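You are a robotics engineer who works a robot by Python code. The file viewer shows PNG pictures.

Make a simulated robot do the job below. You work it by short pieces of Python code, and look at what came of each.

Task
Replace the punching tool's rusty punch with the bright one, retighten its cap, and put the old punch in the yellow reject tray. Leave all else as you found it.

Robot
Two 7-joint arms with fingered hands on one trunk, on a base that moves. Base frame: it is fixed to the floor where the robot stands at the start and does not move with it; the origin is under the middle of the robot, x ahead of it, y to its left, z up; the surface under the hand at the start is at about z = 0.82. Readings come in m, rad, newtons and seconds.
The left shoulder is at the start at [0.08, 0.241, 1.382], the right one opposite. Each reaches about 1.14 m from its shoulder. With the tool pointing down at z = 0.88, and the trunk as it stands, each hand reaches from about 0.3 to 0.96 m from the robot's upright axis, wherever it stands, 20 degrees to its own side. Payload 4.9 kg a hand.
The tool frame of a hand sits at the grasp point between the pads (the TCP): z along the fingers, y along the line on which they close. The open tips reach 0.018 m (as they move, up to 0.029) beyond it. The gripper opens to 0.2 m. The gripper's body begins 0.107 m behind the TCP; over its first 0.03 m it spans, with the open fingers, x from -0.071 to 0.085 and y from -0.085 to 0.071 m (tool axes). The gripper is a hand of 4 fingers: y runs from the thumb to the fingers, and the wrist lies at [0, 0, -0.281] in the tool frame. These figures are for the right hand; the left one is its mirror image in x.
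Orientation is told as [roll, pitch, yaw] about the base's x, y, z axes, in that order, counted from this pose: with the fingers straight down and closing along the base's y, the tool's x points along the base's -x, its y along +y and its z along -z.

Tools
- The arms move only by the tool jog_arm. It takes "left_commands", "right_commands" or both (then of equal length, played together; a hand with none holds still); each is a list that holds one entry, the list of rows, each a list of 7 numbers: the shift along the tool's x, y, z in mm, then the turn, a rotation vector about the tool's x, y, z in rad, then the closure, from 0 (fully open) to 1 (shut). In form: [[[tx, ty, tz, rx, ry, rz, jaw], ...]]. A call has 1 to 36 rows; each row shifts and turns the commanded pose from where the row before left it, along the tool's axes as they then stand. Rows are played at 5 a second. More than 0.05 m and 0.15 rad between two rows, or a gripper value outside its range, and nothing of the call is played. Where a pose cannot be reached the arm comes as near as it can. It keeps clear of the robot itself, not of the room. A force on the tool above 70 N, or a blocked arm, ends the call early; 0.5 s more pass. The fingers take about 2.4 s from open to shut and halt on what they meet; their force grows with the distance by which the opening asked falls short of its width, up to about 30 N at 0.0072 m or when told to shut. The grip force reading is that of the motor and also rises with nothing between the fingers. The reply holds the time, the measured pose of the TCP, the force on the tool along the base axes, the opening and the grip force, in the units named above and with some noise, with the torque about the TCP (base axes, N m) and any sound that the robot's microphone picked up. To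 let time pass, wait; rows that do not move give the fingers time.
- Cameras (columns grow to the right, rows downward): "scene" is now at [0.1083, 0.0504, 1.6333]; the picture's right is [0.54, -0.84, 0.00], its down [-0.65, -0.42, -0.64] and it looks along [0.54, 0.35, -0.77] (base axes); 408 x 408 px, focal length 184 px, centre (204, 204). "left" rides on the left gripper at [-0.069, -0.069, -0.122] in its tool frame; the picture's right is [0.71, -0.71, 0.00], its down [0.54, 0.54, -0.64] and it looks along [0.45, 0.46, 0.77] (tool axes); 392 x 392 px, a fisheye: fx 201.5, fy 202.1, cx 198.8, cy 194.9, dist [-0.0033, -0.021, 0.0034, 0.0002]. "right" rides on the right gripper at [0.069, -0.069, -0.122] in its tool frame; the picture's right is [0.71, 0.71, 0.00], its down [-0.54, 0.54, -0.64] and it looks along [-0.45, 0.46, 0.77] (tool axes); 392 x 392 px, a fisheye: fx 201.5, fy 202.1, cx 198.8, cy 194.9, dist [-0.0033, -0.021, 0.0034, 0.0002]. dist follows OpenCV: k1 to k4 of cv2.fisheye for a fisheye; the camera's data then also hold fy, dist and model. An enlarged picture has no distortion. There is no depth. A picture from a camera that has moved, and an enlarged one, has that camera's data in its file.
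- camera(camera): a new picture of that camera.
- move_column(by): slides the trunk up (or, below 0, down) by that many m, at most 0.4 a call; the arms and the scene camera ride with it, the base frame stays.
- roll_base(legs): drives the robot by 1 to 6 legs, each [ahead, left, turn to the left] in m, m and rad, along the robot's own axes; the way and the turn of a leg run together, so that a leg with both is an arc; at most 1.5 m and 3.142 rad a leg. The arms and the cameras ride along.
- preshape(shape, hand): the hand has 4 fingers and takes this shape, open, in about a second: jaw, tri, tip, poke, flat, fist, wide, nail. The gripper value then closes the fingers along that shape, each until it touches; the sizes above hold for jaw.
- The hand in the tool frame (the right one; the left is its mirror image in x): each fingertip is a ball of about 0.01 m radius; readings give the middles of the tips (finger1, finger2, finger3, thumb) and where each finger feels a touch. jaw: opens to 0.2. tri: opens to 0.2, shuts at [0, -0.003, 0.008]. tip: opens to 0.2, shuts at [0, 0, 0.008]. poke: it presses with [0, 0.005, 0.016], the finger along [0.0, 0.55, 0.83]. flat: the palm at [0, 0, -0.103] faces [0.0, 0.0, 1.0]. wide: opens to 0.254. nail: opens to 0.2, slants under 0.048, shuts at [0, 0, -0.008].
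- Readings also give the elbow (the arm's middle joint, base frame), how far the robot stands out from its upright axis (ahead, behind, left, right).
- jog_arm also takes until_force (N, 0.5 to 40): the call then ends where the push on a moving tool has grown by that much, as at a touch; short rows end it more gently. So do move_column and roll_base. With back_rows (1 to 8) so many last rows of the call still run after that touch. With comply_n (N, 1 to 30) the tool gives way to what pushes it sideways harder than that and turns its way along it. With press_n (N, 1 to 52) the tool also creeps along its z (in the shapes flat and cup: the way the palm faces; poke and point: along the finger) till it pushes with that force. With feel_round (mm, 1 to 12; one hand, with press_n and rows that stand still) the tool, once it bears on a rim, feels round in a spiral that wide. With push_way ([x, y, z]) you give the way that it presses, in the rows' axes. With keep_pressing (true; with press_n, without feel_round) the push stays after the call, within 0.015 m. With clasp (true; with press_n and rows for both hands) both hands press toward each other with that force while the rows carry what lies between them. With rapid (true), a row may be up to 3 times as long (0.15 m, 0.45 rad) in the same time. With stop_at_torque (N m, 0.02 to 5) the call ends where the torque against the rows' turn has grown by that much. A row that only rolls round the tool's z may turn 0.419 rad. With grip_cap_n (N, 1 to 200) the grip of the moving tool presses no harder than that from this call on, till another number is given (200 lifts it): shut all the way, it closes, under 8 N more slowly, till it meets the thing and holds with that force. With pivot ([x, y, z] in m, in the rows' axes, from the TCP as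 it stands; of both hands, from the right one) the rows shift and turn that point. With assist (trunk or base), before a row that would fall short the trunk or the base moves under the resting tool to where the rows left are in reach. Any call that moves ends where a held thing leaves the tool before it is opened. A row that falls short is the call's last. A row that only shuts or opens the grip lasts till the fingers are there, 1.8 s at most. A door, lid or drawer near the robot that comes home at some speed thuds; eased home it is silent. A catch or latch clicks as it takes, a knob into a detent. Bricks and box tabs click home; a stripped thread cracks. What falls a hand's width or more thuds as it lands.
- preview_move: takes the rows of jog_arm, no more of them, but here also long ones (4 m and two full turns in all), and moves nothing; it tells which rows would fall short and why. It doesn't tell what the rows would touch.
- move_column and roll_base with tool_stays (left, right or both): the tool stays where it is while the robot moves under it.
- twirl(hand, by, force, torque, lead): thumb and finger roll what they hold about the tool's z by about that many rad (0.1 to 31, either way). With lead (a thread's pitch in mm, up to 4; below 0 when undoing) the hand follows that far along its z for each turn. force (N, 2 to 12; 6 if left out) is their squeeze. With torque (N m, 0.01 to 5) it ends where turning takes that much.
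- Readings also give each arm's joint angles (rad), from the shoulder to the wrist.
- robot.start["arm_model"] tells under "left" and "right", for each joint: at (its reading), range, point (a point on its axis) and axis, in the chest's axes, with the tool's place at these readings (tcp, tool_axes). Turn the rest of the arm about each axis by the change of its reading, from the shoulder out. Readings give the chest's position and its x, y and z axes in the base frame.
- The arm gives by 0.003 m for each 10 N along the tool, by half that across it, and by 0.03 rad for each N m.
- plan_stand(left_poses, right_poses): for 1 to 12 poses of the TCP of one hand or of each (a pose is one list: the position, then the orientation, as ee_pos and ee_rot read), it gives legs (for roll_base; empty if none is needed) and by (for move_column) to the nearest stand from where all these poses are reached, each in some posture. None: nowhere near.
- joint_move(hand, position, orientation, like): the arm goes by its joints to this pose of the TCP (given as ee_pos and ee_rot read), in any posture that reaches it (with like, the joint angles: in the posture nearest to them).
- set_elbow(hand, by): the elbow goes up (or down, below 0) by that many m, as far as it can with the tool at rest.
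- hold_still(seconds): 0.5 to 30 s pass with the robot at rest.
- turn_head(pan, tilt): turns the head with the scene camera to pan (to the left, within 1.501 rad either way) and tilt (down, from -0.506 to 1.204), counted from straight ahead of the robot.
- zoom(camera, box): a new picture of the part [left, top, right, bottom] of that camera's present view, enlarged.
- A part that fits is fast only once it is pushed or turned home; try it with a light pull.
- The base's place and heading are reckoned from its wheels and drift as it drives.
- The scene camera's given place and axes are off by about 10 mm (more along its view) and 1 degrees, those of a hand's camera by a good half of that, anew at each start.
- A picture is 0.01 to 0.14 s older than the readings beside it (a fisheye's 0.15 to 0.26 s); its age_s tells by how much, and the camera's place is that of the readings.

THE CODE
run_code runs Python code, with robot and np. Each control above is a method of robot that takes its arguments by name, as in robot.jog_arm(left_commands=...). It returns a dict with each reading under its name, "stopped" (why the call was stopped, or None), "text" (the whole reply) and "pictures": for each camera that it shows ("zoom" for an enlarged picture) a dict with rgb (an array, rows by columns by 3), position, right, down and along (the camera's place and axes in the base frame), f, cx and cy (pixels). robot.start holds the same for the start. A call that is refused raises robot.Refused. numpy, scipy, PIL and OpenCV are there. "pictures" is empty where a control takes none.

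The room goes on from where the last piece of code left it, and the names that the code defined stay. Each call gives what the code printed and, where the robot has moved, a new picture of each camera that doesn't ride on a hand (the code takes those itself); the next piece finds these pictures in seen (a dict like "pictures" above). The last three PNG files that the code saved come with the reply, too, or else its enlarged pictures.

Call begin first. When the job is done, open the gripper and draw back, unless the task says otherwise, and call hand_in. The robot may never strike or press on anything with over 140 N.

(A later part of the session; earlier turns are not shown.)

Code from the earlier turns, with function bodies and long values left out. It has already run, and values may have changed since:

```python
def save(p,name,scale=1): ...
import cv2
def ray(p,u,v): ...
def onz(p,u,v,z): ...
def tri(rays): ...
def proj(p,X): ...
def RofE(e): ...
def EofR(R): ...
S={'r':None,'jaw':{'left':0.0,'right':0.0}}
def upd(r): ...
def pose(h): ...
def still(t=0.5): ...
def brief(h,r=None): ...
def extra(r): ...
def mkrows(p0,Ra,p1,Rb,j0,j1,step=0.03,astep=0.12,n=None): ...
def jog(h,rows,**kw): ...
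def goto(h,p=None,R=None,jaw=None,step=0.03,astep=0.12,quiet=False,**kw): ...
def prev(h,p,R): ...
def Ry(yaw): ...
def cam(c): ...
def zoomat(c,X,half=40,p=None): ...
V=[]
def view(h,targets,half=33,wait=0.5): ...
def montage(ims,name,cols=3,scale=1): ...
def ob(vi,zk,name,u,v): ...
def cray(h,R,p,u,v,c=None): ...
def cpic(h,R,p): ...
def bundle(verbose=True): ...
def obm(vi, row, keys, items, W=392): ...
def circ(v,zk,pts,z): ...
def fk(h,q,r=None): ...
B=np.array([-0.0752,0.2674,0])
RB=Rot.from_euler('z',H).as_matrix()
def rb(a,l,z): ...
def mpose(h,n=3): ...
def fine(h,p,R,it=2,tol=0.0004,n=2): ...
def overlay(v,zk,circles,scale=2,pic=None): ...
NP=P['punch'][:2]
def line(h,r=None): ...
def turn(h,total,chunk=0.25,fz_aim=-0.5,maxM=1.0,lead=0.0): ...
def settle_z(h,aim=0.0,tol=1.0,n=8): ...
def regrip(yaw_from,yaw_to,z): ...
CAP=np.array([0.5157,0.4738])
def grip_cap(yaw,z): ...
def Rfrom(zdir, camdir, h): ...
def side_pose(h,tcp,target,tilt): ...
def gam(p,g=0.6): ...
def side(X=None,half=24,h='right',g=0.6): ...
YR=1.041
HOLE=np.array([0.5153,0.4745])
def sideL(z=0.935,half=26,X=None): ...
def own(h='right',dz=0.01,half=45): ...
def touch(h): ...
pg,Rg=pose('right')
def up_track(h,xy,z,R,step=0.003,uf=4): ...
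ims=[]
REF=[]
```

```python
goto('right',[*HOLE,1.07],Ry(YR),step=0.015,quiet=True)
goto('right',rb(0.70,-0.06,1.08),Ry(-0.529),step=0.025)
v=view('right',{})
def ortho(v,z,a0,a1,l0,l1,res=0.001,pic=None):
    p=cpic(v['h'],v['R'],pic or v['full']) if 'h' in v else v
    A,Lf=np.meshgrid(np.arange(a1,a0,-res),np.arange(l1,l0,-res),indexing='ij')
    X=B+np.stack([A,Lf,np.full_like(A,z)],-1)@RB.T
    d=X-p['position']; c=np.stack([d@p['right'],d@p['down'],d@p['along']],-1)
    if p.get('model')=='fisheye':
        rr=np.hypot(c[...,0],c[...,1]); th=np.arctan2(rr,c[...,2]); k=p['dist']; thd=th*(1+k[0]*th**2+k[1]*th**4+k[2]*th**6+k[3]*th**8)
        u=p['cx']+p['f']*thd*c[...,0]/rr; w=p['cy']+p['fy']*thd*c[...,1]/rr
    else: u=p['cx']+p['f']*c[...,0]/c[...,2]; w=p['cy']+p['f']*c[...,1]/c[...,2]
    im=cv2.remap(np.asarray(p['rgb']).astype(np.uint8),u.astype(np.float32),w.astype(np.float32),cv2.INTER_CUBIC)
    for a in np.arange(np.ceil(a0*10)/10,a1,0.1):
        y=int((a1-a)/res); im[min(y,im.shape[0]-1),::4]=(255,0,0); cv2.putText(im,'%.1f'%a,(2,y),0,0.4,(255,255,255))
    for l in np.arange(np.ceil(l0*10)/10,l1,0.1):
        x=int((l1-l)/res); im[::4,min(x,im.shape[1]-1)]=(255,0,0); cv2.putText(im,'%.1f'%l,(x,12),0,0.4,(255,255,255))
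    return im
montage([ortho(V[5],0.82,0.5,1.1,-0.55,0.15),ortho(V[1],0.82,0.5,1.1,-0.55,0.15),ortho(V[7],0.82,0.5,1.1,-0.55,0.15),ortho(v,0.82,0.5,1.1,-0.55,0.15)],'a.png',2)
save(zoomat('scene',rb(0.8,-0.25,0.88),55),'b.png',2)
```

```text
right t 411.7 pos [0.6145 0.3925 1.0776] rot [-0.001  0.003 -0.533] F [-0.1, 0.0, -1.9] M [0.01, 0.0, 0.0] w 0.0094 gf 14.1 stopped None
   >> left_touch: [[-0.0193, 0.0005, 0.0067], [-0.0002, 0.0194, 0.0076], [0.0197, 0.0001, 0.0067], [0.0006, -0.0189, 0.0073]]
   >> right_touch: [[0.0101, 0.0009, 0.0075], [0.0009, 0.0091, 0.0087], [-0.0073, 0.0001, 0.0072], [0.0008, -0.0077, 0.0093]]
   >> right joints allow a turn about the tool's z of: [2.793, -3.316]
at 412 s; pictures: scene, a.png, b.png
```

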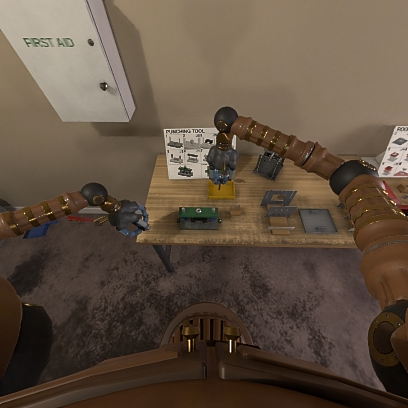

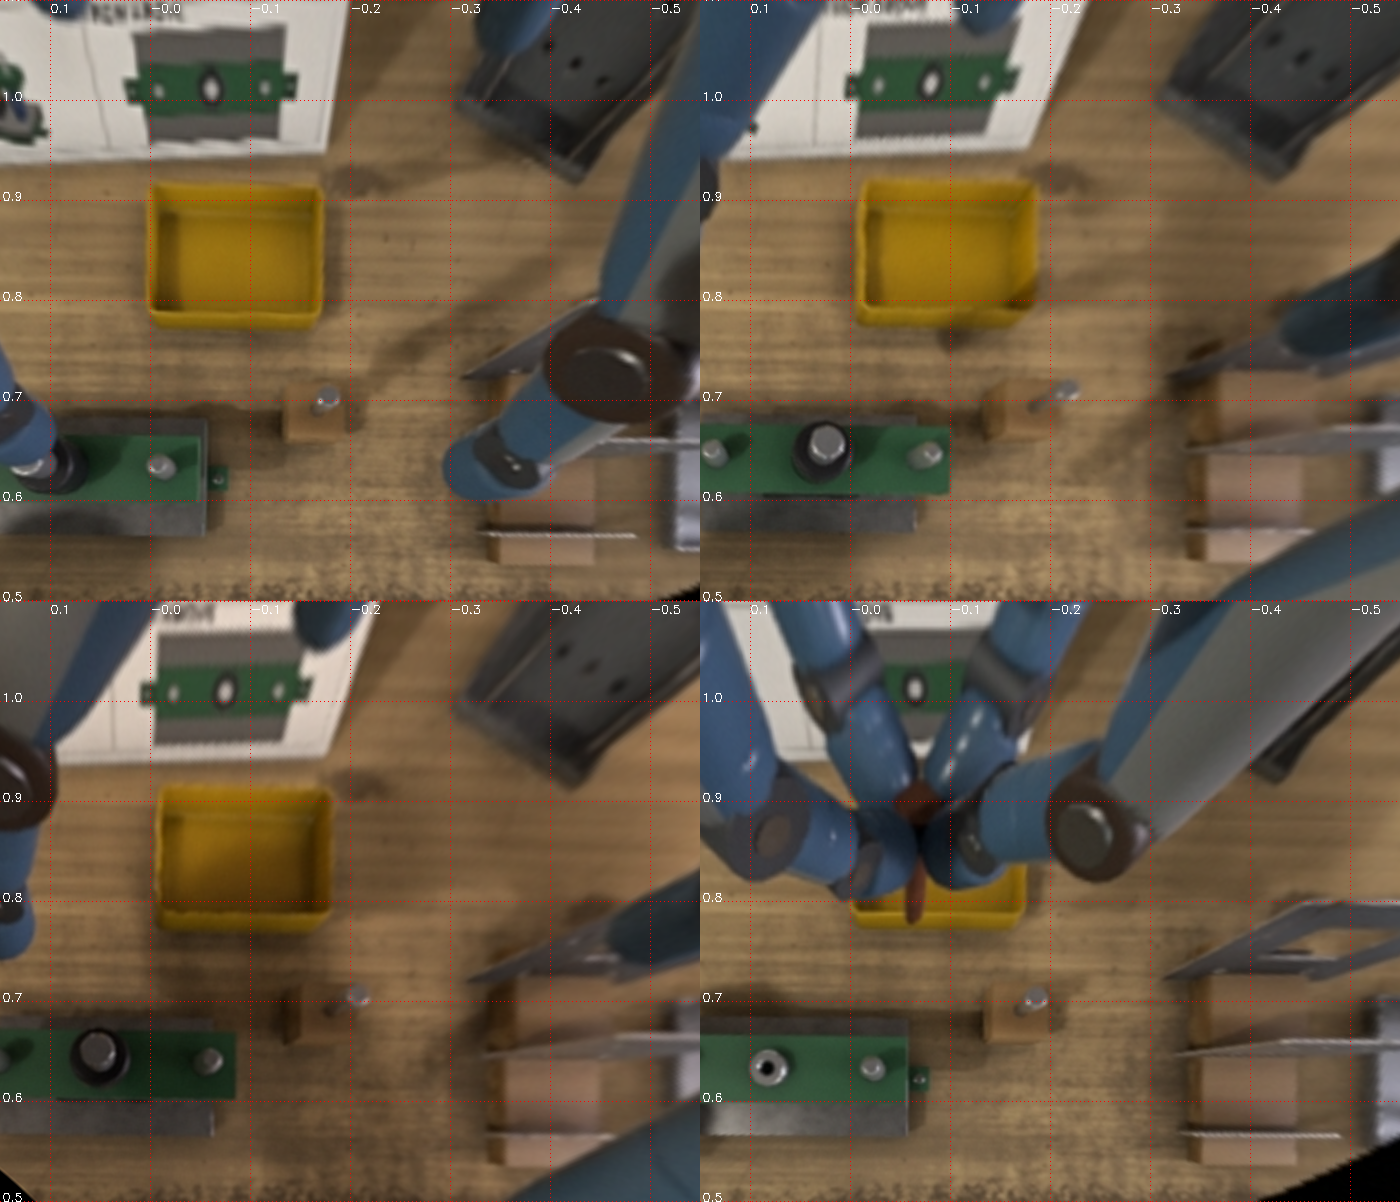

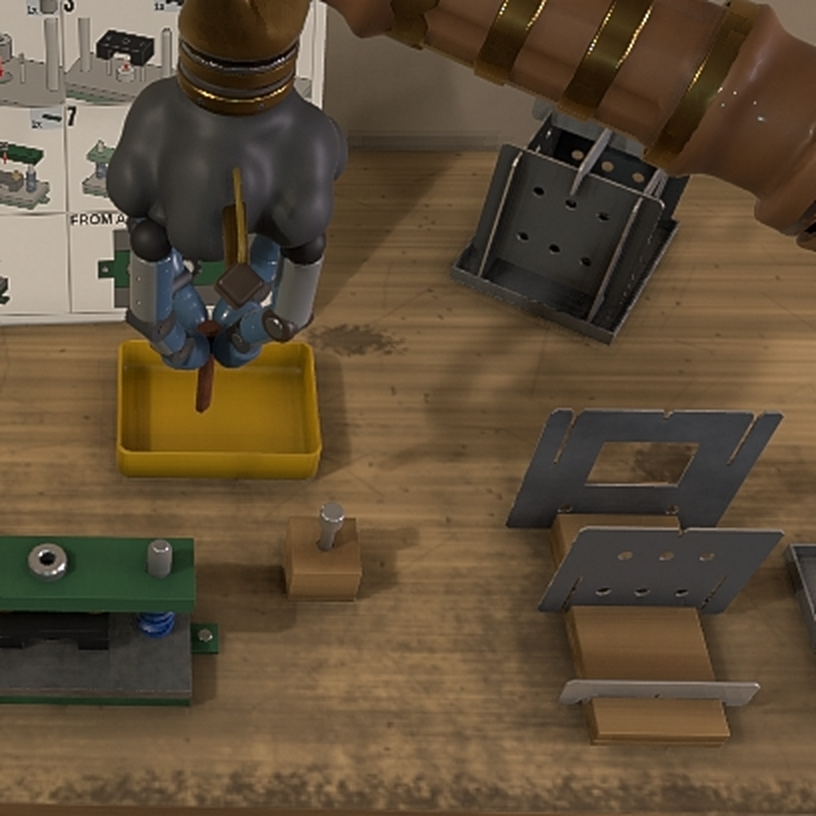

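```python
tl=np.radians(47)
zt=RB@np.array([0,np.sin(tl),-np.cos(tl)])
Rt=Rfrom(zt,RB@np.array([-1,0,0]),'right')
tip=rb(0.828,-0.040,0.828); tcp_t=tip-0.080*zt
print(tcp_t); prev('right',tcp_t+[0,0,0.12],Rt); prev('right',tcp_t,Rt)
goto('right',tcp_t+[0,0,0.12],Rt,step=0.025)
goto('right',tcp_t+[0,0,0.03],Rt,step=0.01,until_force=4)
save(zoomat('scene',rb(0.8,-0.15,0.88),45),'b.png',2); save(cam('right'),'a.png',2)
```

```text
[0.74957462 0.39001609 0.88255987]
every row is in reach
right fingertips at the last pose, as now bent (base frame): [[0.736, 0.399, 1.007], [0.758, 0.405, 1.007], [0.761, 0.391, 0.991], [0.741, 0.386, 0.991]]
every row is in reach
right fingertips at the last pose, as now bent (base frame): [[0.736, 0.399, 0.887], [0.758, 0.405, 0.887], [0.761, 0.39, 0.871], [0.741, 0.386, 0.871]]
right t 414.2 pos [0.7506 0.3887 1.0052] rot [ 0.644  0.541 -0.341] F [0.6, 1.1, -0.8] M [0.0, -0.03, -0.04] w 0.0098 gf 14.2 stopped None
   >> left_touch: [[-0.0185, -0.0001, 0.0073], [-0.0001, 0.0196, 0.0067], [0.0198, 0.0006, 0.0077], [0.0002, -0.0191, 0.0065]]
   >> right_touch: [[0.0101, 0.0008, 0.0073], [0.0006, 0.0094, 0.0081], [-0.0063, 0.0007, 0.0081], [0.0006, -0.0069, 0.0087]]
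   >> right joints allow a turn about the tool's z of: [3.491, -2.443]
right t 418.4 pos [0.7492 0.3908 0.9108] rot [ 0.646  0.546 -0.333] F [-0.1, 0.2, 0.0] M [-0.04, 0.01, 0.03] w 0.0092 gf 13.7 stopped None
   >> left_touch: [[-0.0193, 0.0001, 0.0064], [-0.0001, 0.02, 0.0072], [0.0196, -0.0004, 0.007], [0.0001, -0.019, 0.0072]]
   >> right_touch: [[0.01, 0.0012, 0.0093], [0.001, 0.0087, 0.0082], [-0.0068, 0.0014, 0.008], [0.0012, -0.0083, 0.0087]]
   >> right joints allow a turn about the tool's z of: [3.665, -2.094]
at 418 s; pictures: scene, b.png, a.png
```

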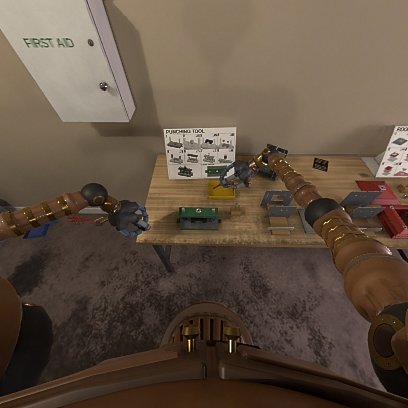

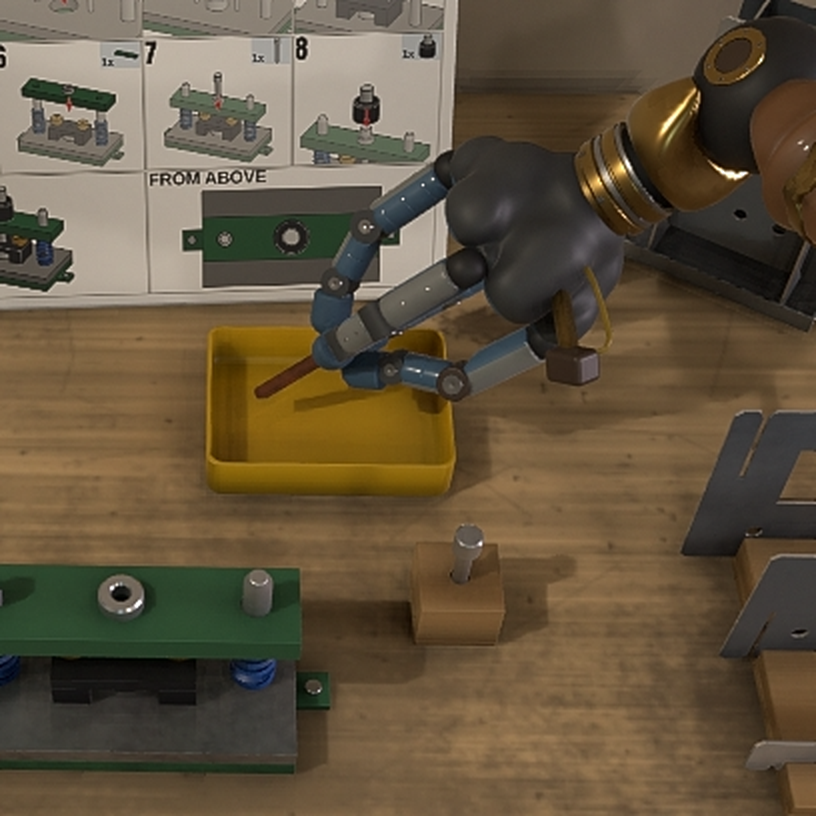

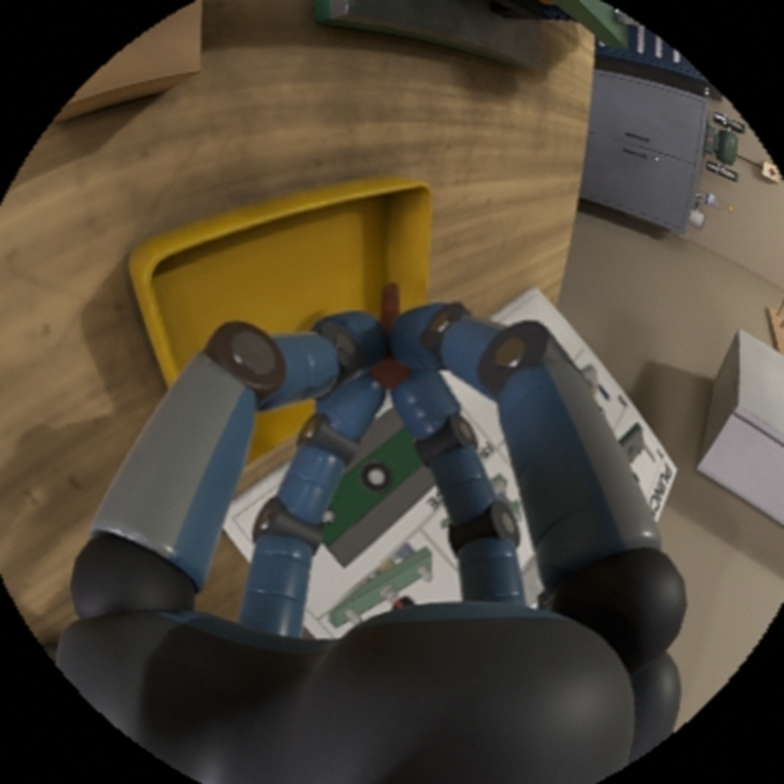

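```python
r=goto('right',tcp_t+[0,0,-0.007],Rt,step=0.002,until_force=1.5)
a=zoomat('scene',rb(0.82,-0.12,0.86),30)
r=jog('right',[[0,0,0,0,0,0,0.90],[0,0,0,0,0,0,0.86],[0,0,0,0,0,0,0.82]]); line('right'); extra(r)
r=still(1.0); extra(r)
b=zoomat('scene',rb(0.82,-0.12,0.86),30)
montage([a,b],'b.png',2,2)
```

```text
right t 422.5 pos [0.7506 0.3895 0.8824] rot [ 0.652  0.537 -0.33 ] F [-0.5, 0.0, 0.4] M [-0.03, -0.01, -0.02] w 0.0092 gf 14.8 stopped stopped in row 18 (right hand): the force on the tool changed by as much as was asked; the commanded pose now lies on the row's line, as far along as the tool got
   >> left_touch: [[-0.0188, -0.0002, 0.0063], [0.0006, 0.0198, 0.0068], [0.0197, 0.0, 0.0074], [0.0, -0.0192, 0.0075]]
   >> right_touch: [[0.0088, 0.001, 0.0086], [0.0004, 0.0093, 0.0077], [-0.0082, -0.0004, 0.0081], [0.0009, -0.0077, 0.0077]]
   >> right joints allow a turn about the tool's z of: [3.84, -2.094]
   >> stopped in row 18 (right hand): the force on the tool changed by as much as was asked; the commanded pose now lies on the row's line, as far along as the tool got
[0.7504 0.3893 0.8825] [ 0.65   0.535 -0.331] F [0.2, -0.2, 0.2] M [0.01, 0.0, 0.04] w 0.0357 
   >> left_touch: [[-0.0184, 0.0001, 0.0066], [-0.0001, 0.0199, 0.0073], [0.0202, 0.0005, 0.0077], [-0.0001, -0.019, 0.0068]]
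   >> right joints allow a turn about the tool's z of: [3.84, -2.094]
   >> left_touch: [[-0.019, -0.0009, 0.0072], [-0.0006, 0.0202, 0.0073], [0.0201, -0.0004, 0.007], [0.0003, -0.0183, 0.0067]]
at 426 s; pictures: scene, b.png
```

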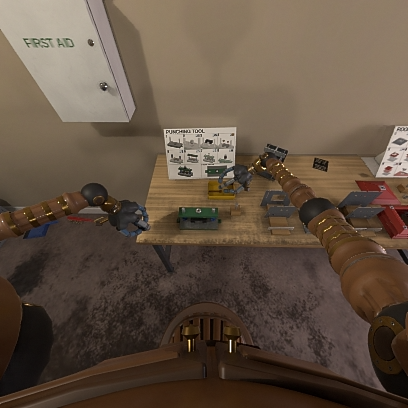

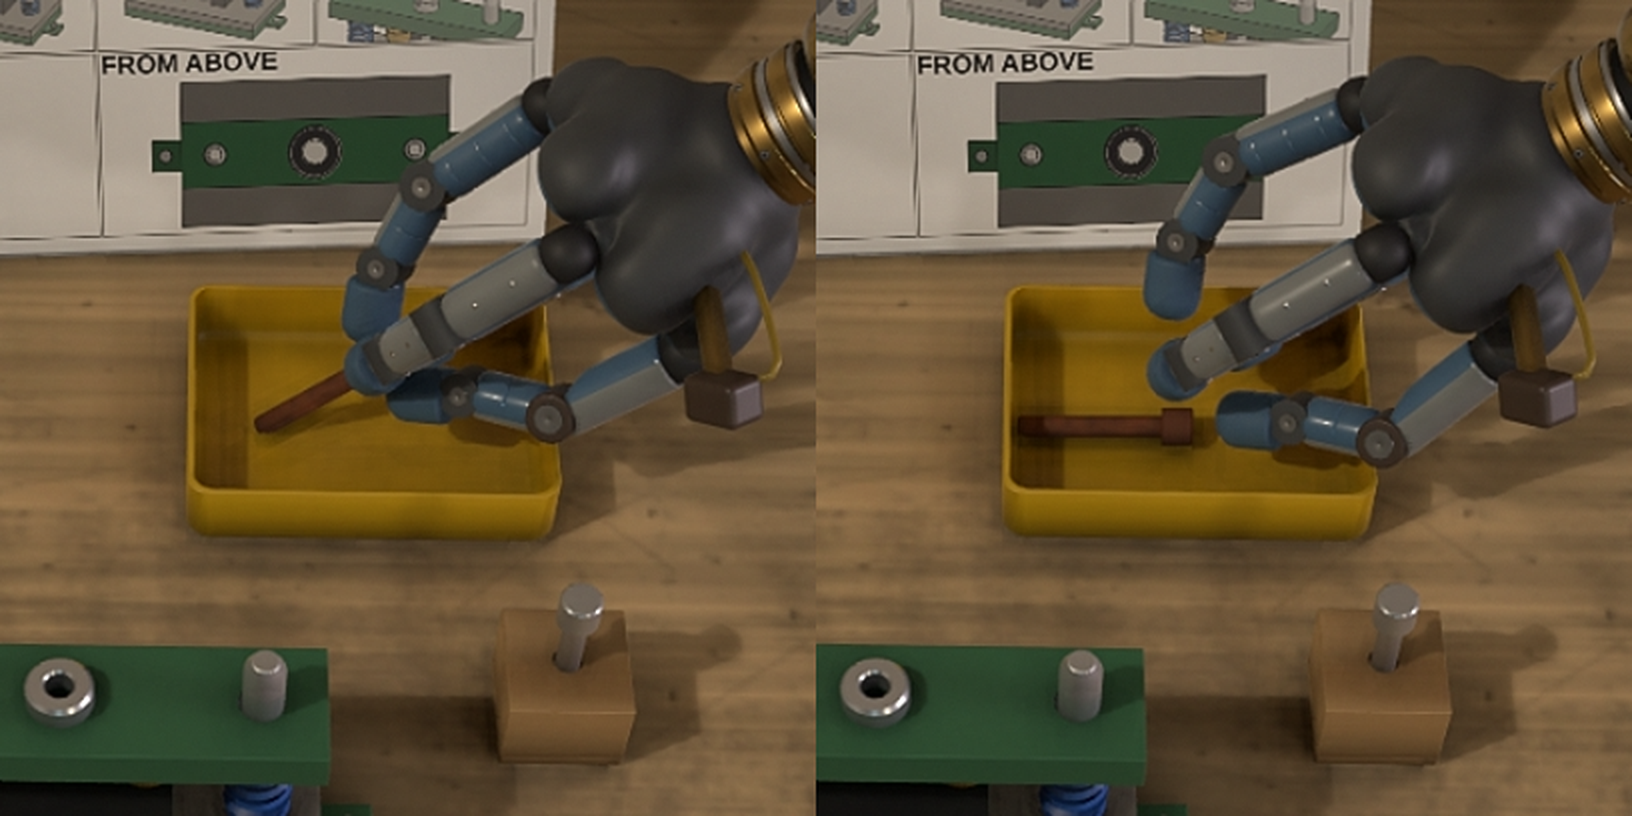

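```python
goto('right',tcp_t+[0,0,0.13],Rt,step=0.015,until_force=6,quiet=True); line('right')
goto('right',[*NP,1.02],Ry(0.3),quiet=True)
goto('right',[*NP,0.98],Ry(YR),jaw=0.7,quiet=True)
goto('right',[*NP,0.95],Ry(YR),step=0.01,quiet=True)
fine('right',[*NP,0.95],Ry(YR),it=1,n=1)
v=view('right',{'punch':[*NP,0.885]})
pc=[(NP,0.9036,0.0085,(255,0,0)),(NP,0.860,0.005,(0,255,255))]
montage([overlay(v,'punch',pc),cv2.resize(np.asarray(zoomat('scene',[*NP,0.90],25)['rgb']),(784,784))],'a.png',2)
```

```text
[0.7479 0.389  1.0126] [ 0.648  0.548 -0.331] F [0.0, -0.2, -0.2] M [0.01, -0.03, -0.01] w 0.0357 
right fine: err mm [ 0.23 -2.   -0.4 ] ang 0.0082 F [ 0.5 -0.1 -0.1] M [-0.03  0.01 -0.03]
at 441 s; pictures: scene, a.png
```

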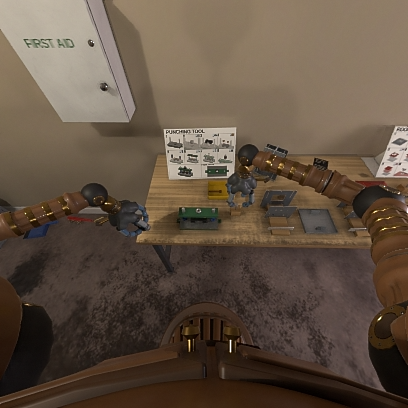

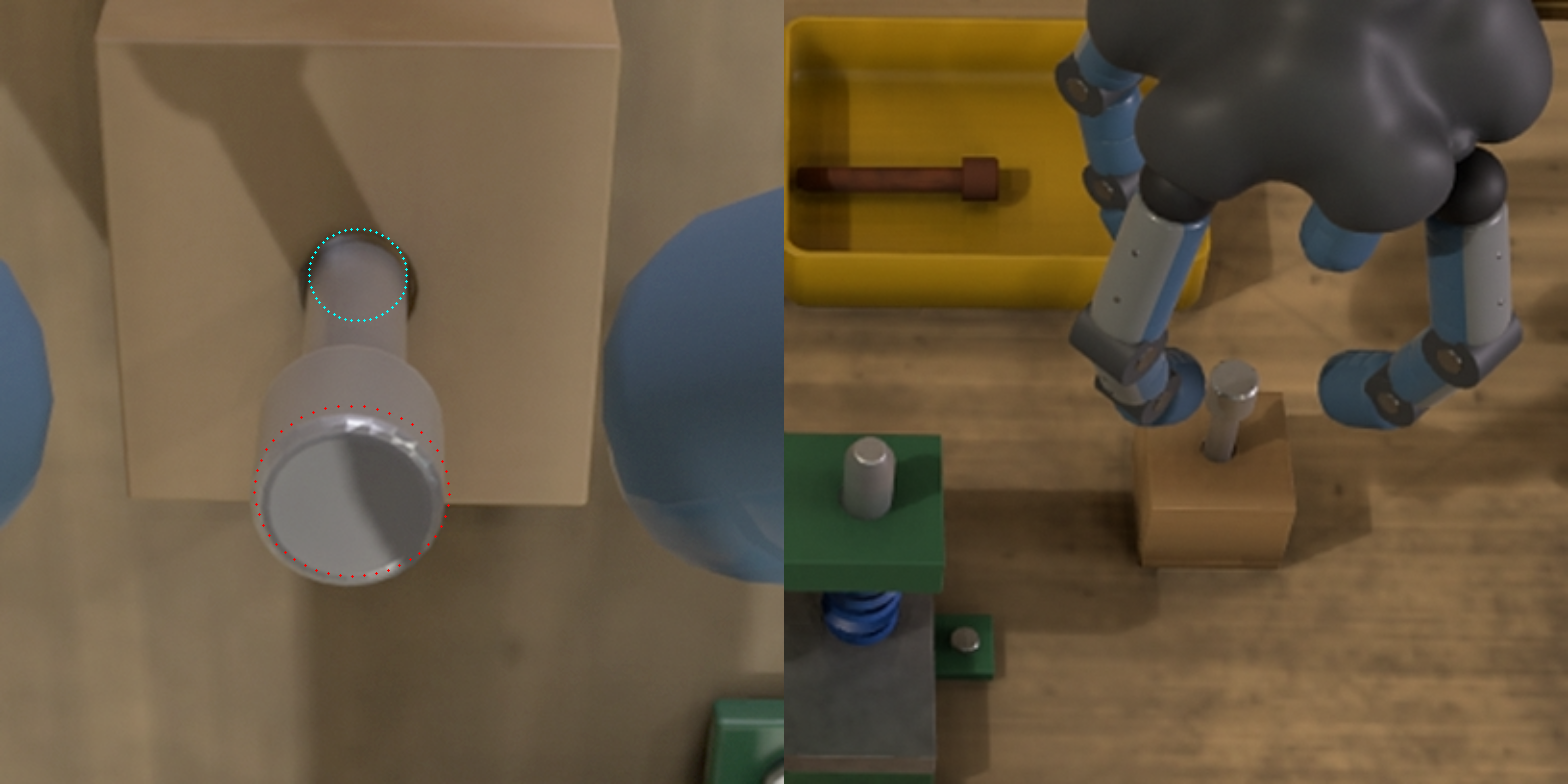

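```python
NPg=NP+np.array([-0.0002,0.0003])
goto('right',[*NPg,0.925],Ry(YR),jaw=0.82,step=0.005,until_force=3,quiet=True)
goto('right',[*NPg,0.9066],Ry(YR),step=0.003,until_force=3,quiet=True)
fine('right',[*NPg,0.9066],Ry(YR),it=5,n=1,tol=0.0006)
montage([cv2.resize(np.asarray(zoomat('scene',[*NP,0.90],25)['rgb']),(392,392)),own()],'a.png',2,2)
```

```text
right fine: err mm [ 0.03  0.   -0.5 ] ang 0.0014 F [-0.1 -0.5  0.9] M [ 0.02 -0.01  0.04]
at 447 s; pictures: scene, a.png
```

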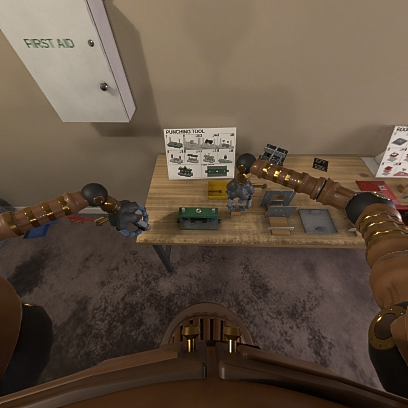

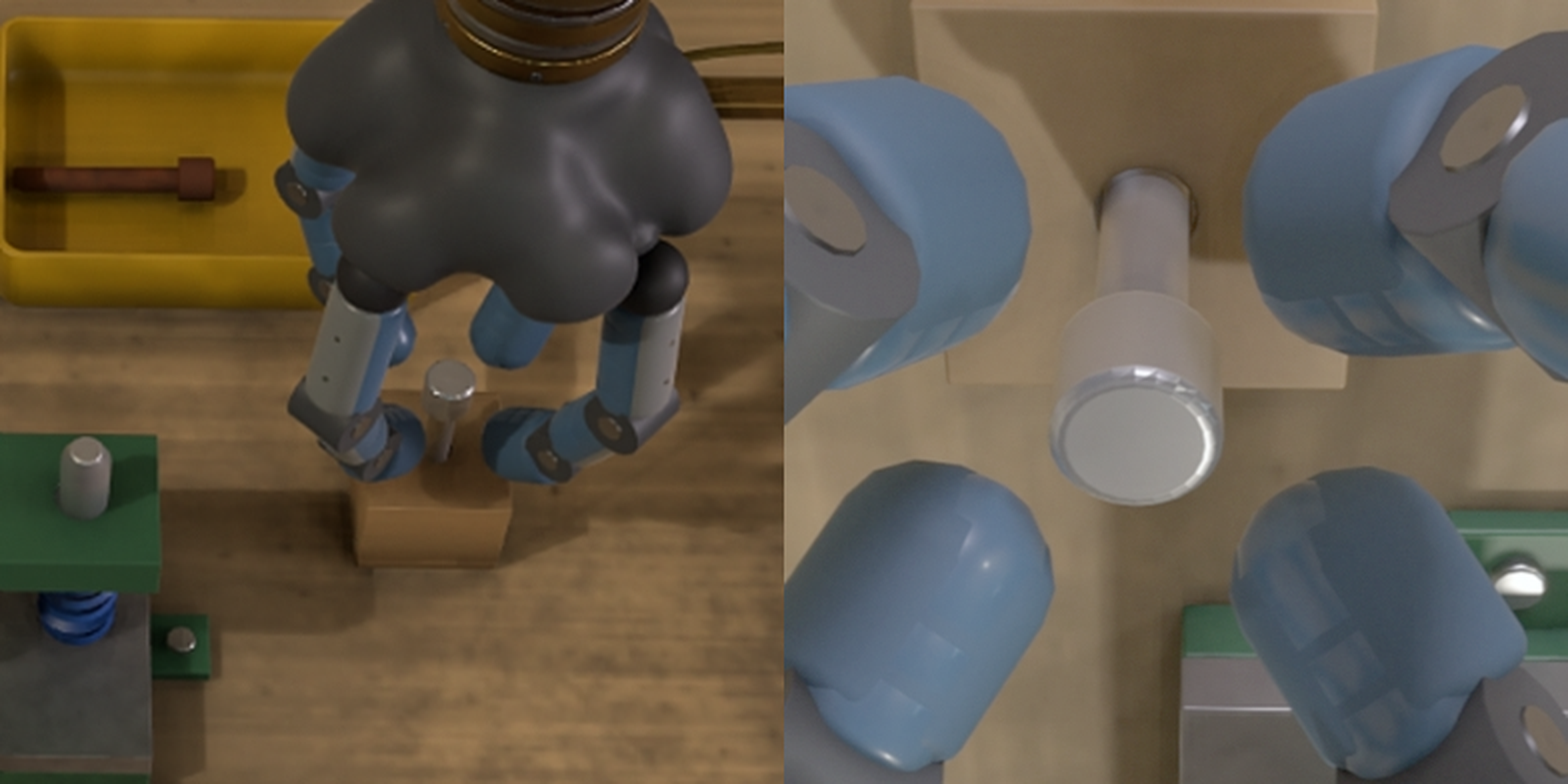

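```python
r=jog('right',[[0,0,0,0,0,0,1.0]]*4,grip_cap_n=5); line('right'); touch('right')
r=jog('right',[[0,0,0,0,0,0,1.0]]*4,grip_cap_n=14); line('right'); touch('right')
a=own()
pn,Rn=pose('right'); ims=[]
for z in (0.915,0.930,0.955):
    r=up_track('right',NPg,z,Ry(YR),uf=3); line('right'); ims.append(cv2.resize(np.asarray(zoomat('scene',[*NP,0.89],25)['rgb']),(392,392)))
    if r['stopped']: break
touch('right')
montage([a]+ims,'a.png',2,1.7)
```

```text
[0.6236 0.2955 0.9059] [-1.000e-03  0.000e+00  1.042e+00] F [-0.1, 0.3, -0.6] M [0.03, 0.01, -0.04] w 0.0124 
  tips [[0.0162, 0.0, 0.008], [0.0005, 0.0176, 0.0082], [-0.0161, 0.0, 0.0077], [-0.0005, -0.0145, 0.009]]
  touch [[0.0092, 0.0027, 0.0077], [-0.0003, 0.0099, 0.0074], [-0.0081, 0.0003, 0.0083], [0.0005, -0.0064, 0.0076]] gf 4.8
[0.6236 0.2955 0.9059] [-1.000e-03  0.000e+00  1.042e+00] F [0.4, -0.4, -0.2] M [-0.01, -0.02, 0.02] w 0.0128 
  tips [[0.0152, -0.0003, 0.0076], [-0.0003, 0.0166, 0.0074], [-0.015, 0.0008, 0.0082], [0.0008, -0.0127, 0.0069]]
  touch [[0.0091, 0.0008, 0.0076], [-0.0001, 0.0109, 0.0069], [-0.0083, 0.0004, 0.0081], [0.0002, -0.006, 0.0074]] gf 14.0
[0.623  0.2958 0.9156] [-1.000e-03  0.000e+00  1.042e+00] F [0.3, -0.4, -0.8] M [-0.05, 0.0, 0.0] w 0.0128 
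[0.6243 0.2966 0.9298] [-1.000e-03  0.000e+00  1.042e+00] F [0.1, -0.3, -0.3] M [-0.05, -0.02, 0.02] w 0.0128 
[0.6236 0.2966 0.9547] [-1.000e-03 -1.000e-03  1.042e+00] F [-0.3, 0.5, -0.4] M [0.02, 0.0, 0.0] w 0.0116 
  tips [[0.0152, -0.0003, 0.0076], [0.0004, 0.0178, 0.0076], [-0.015, 0.0008, 0.0082], [-0.0002, -0.0128, 0.0085]]
  touch [[0.0073, 0.001, 0.008], [0.0009, 0.0109, 0.0071], [-0.0079, 0.0014, 0.0073], [0.0005, -0.0061, 0.008]] gf 13.7
at 456 s; pictures: scene, a.png
```

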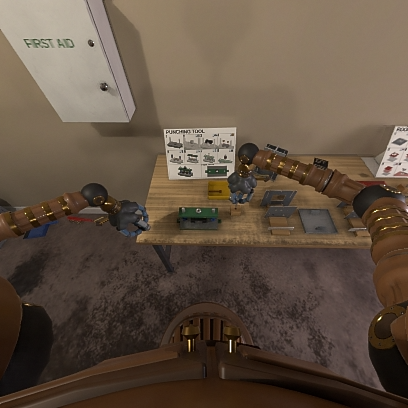

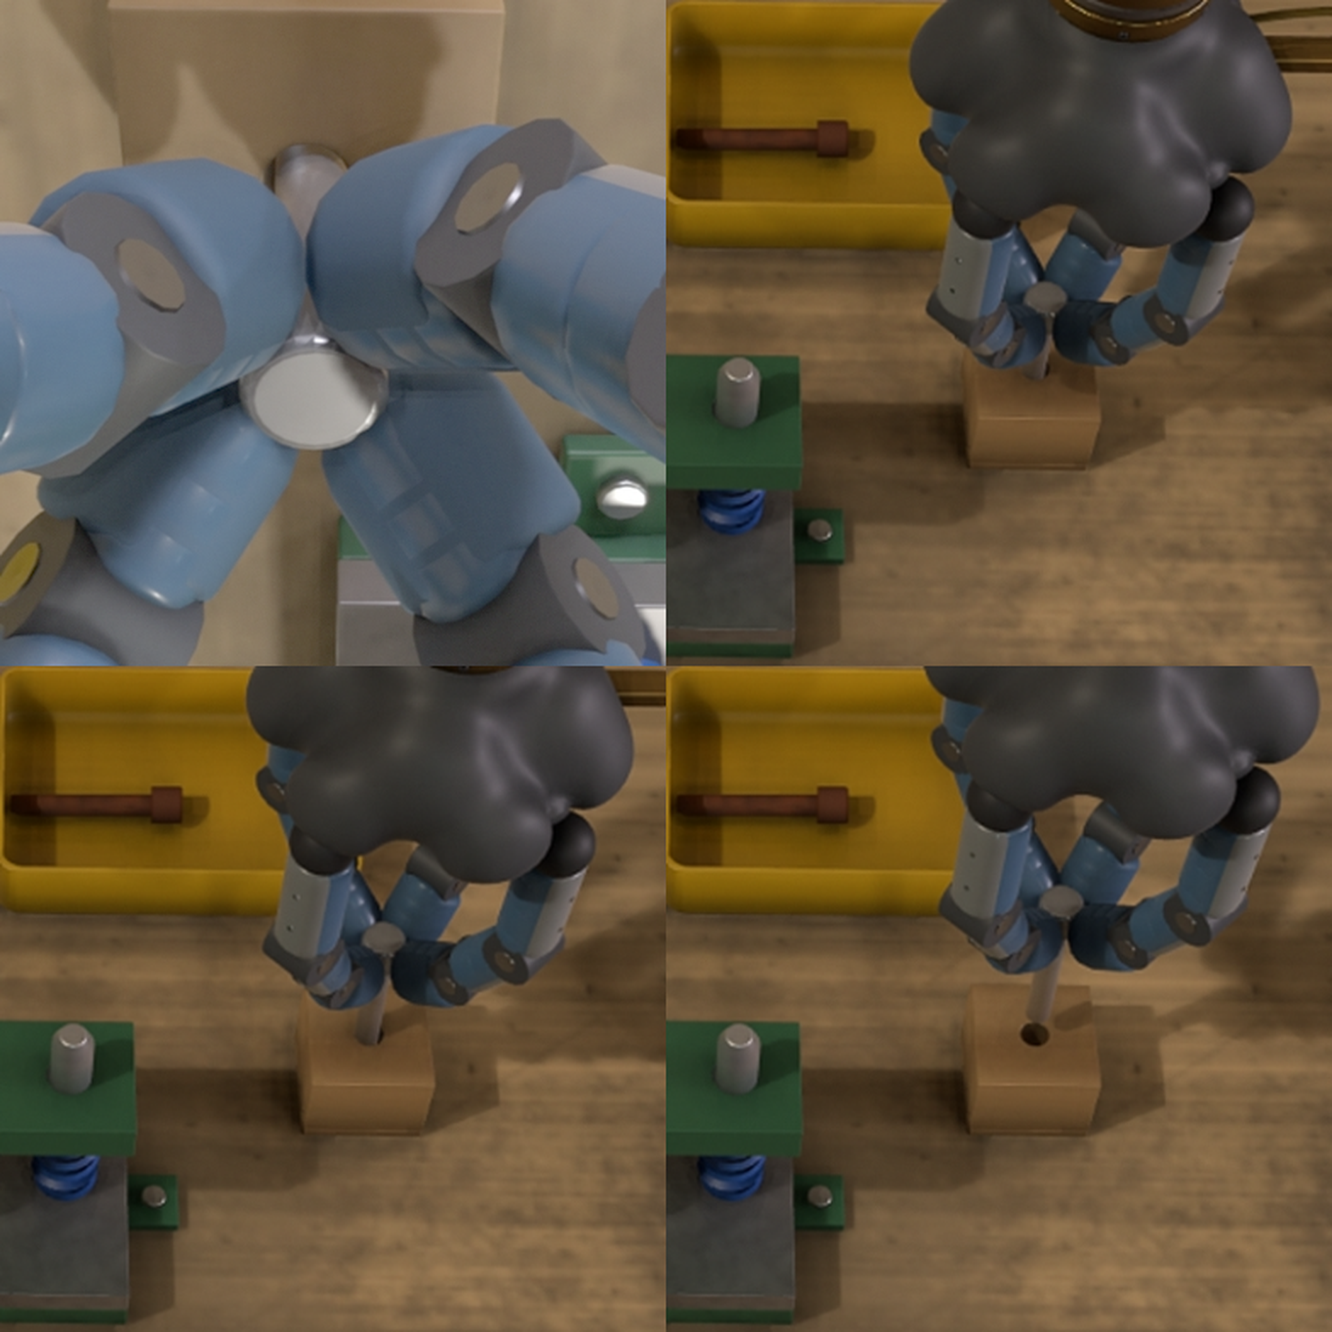

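```python
goto('right',[*NPg,1.06],Ry(YR),step=0.02,quiet=True)
goto('right',[0.5160,0.4745,1.06],Ry(YR),step=0.02,quiet=True)
goto('right',[0.5160,0.4745,1.022],Ry(YR),step=0.005,until_force=3,quiet=True)
fine('right',[0.5160,0.4745,1.022],Ry(YR),it=2,n=1)
touch('right')
zl=zoomat('left',[*HOLE,0.96],33); zr=zoomat('right',[*HOLE,0.935],30); zs=zoomat('scene',[*HOLE,0.96],20)
montage([gam(zl)['rgb'][::-1,::-1],gam(zr)],'a.png',2,2); save(zs,'b.png',2)
```

```text
right fine: err mm [0.2 0.8 0.4] ang 0.0041 F [-0.3 -0.6 -1.1] M [0.01 0.03 0.01]
  tips [[0.0151, 0.0014, 0.007], [-0.0001, 0.0186, 0.0073], [-0.015, 0.0008, 0.0082], [-0.0002, -0.0128, 0.0085]]
  touch [[0.0078, 0.0016, 0.0079], [-0.0004, 0.0109, 0.0071], [-0.0083, 0.0016, 0.0083], [0.0003, -0.0057, 0.008]] gf 14.8
at 465 s; pictures: scene, a.png, b.png
```

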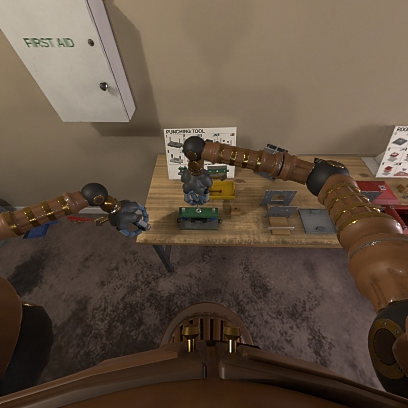

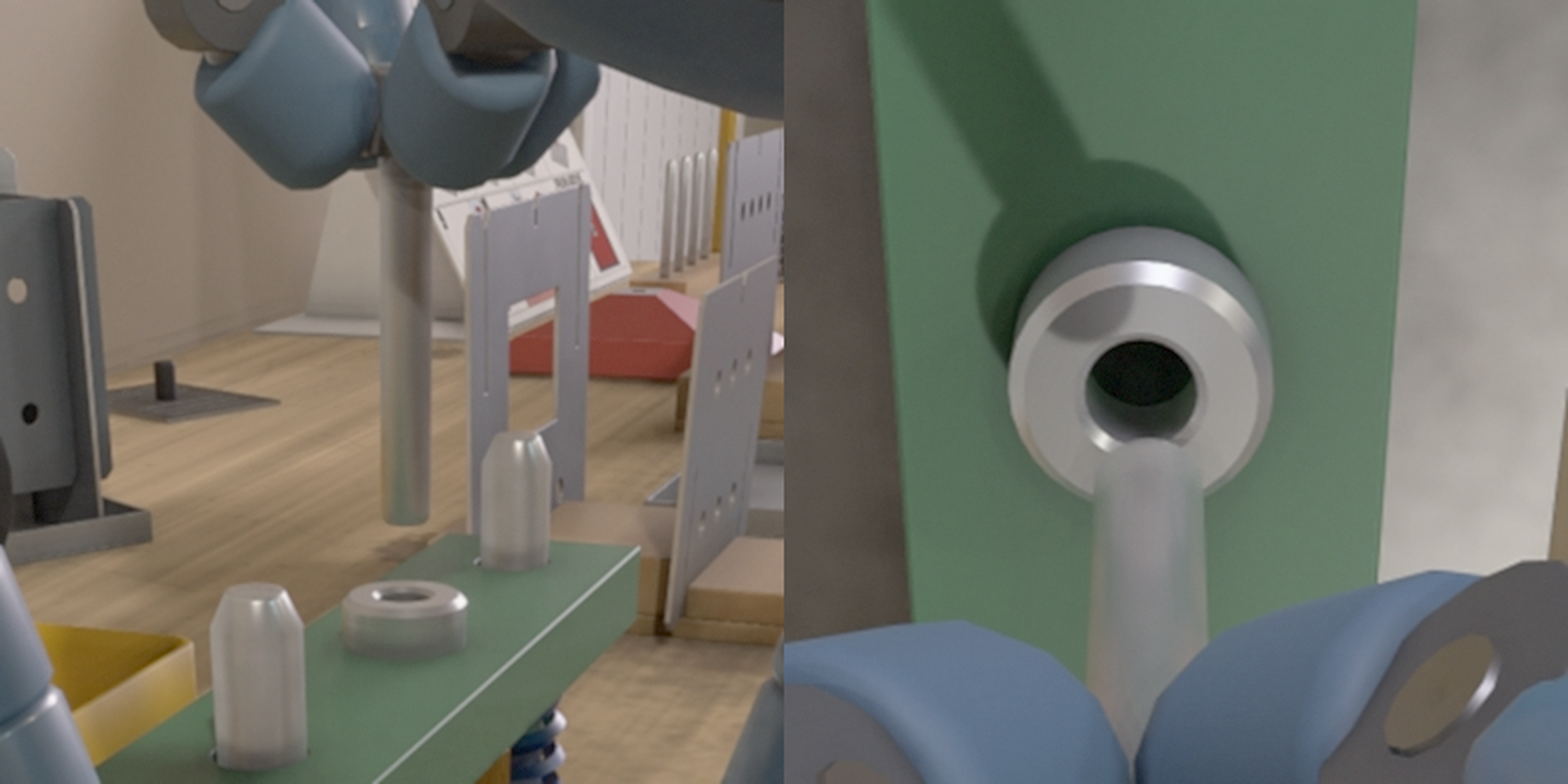

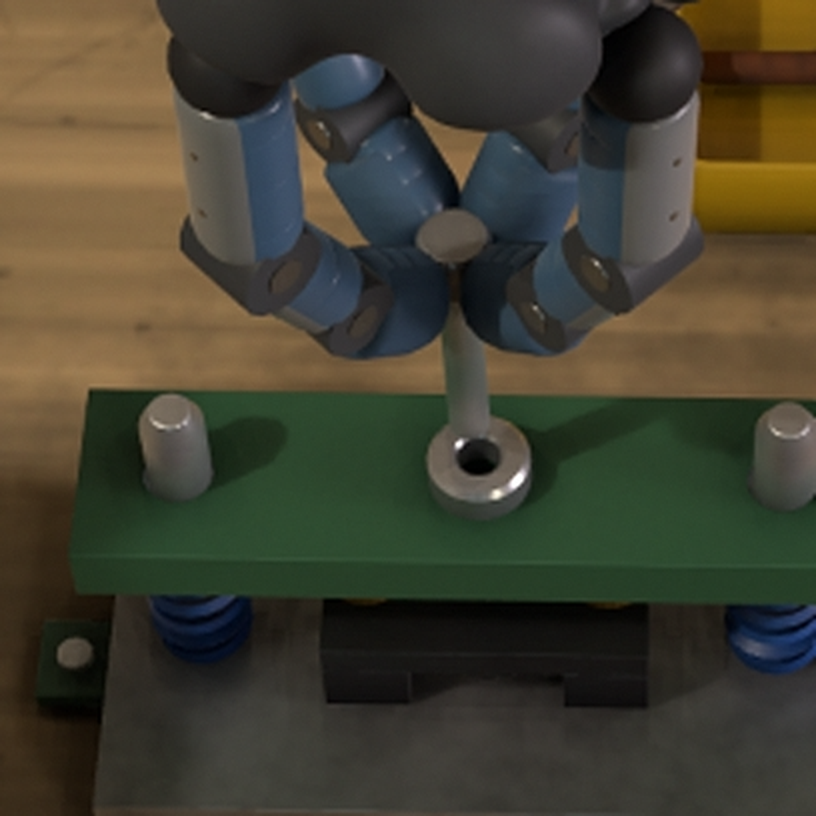

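```python
TG=np.array([0.5172,0.4735])
goto('right',[*TG,1.011],Ry(YR),step=0.002,until_force=2,quiet=True)
fine('right',[*TG,1.011],Ry(YR),it=3,n=1,tol=0.0006)
def look3(z=0.935):
    zl=zoomat('left',[*HOLE,z],16); zr=zoomat('right',[*HOLE,0.933],18); zs=zoomat('scene',[*HOLE,z],10)
    return [gam(zl)['rgb'][::-1,::-1],gam(zr)['rgb'],cv2.resize(gam(zs)['rgb'],(392,392))]
montage(look3(),'a.png',3,1.35)
```

```text
right fine: err mm [-0.2  1.5 -0.7] ang 0.0032 F [ 0.  -0.5  0. ] M [ 0.   -0.01  0.01]
at 471 s; pictures: scene, a.png
```

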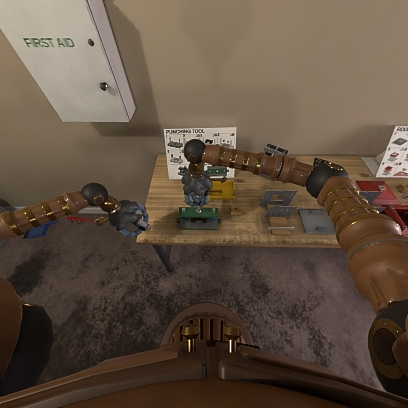

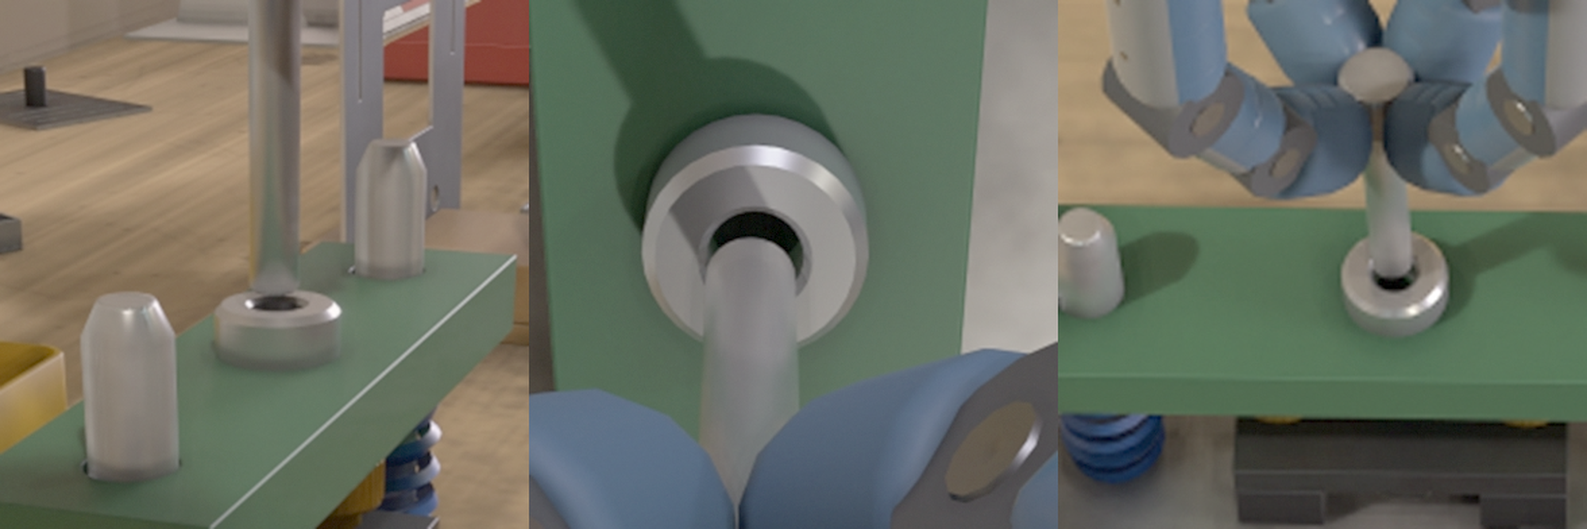

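```python
def nudge(h,dmm,**kw):
    p,R=pose(h); t=R.T@np.array(dmm,float)
    return jog(h,[[float(t[0]),float(t[1]),float(t[2]),0,0,0,S['jaw'][h]]],**kw)
nudge('right',[-0.2,-0.9,-1.0]); still(0.5); line('right')
montage(look3(),'a.png',3,1.35)
```

```text
[0.5176 0.4734 1.0092] [ 1.000e-03 -3.000e-03  1.041e+00] F [-0.4, 0.3, -0.7] M [0.03, -0.02, 0.0] w 0.0116
at 472 s; pictures: scene, a.png
```

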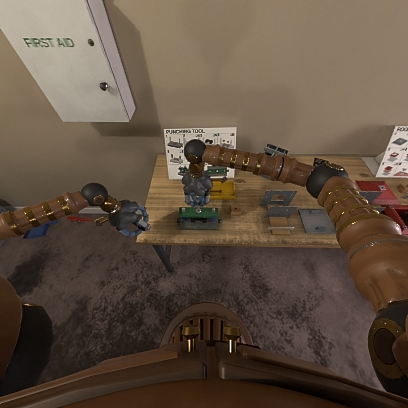

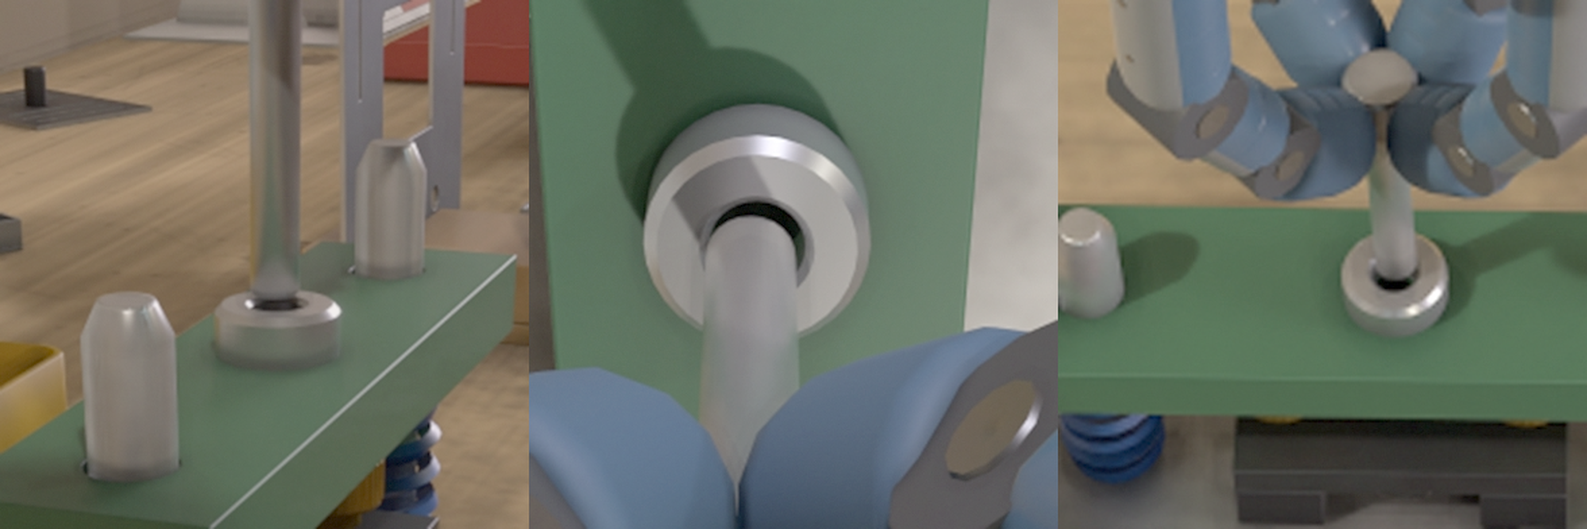

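```python
nudge('right',[-0.8,-0.2,-0.5]); still(0.5); line('right')
a=look3()
r=jog('right',[[0,0,1.0,0,0,0,1.0]]*7,until_force=3); line('right')
montage(a+look3(),'a.png',3,1.35)
```

```text
[0.5167 0.4722 1.0089] [ 1.000e-03 -3.000e-03  1.041e+00] F [-0.5, 0.6, -1.5] M [0.02, -0.02, 0.03] w 0.0116 
[0.5144 0.4723 1.0014] [ 1.000e-03 -3.000e-03  1.041e+00] F [0.3, -0.4, -0.7] M [0.04, 0.0, 0.0] w 0.0117
at 475 s; pictures: scene, a.png
```

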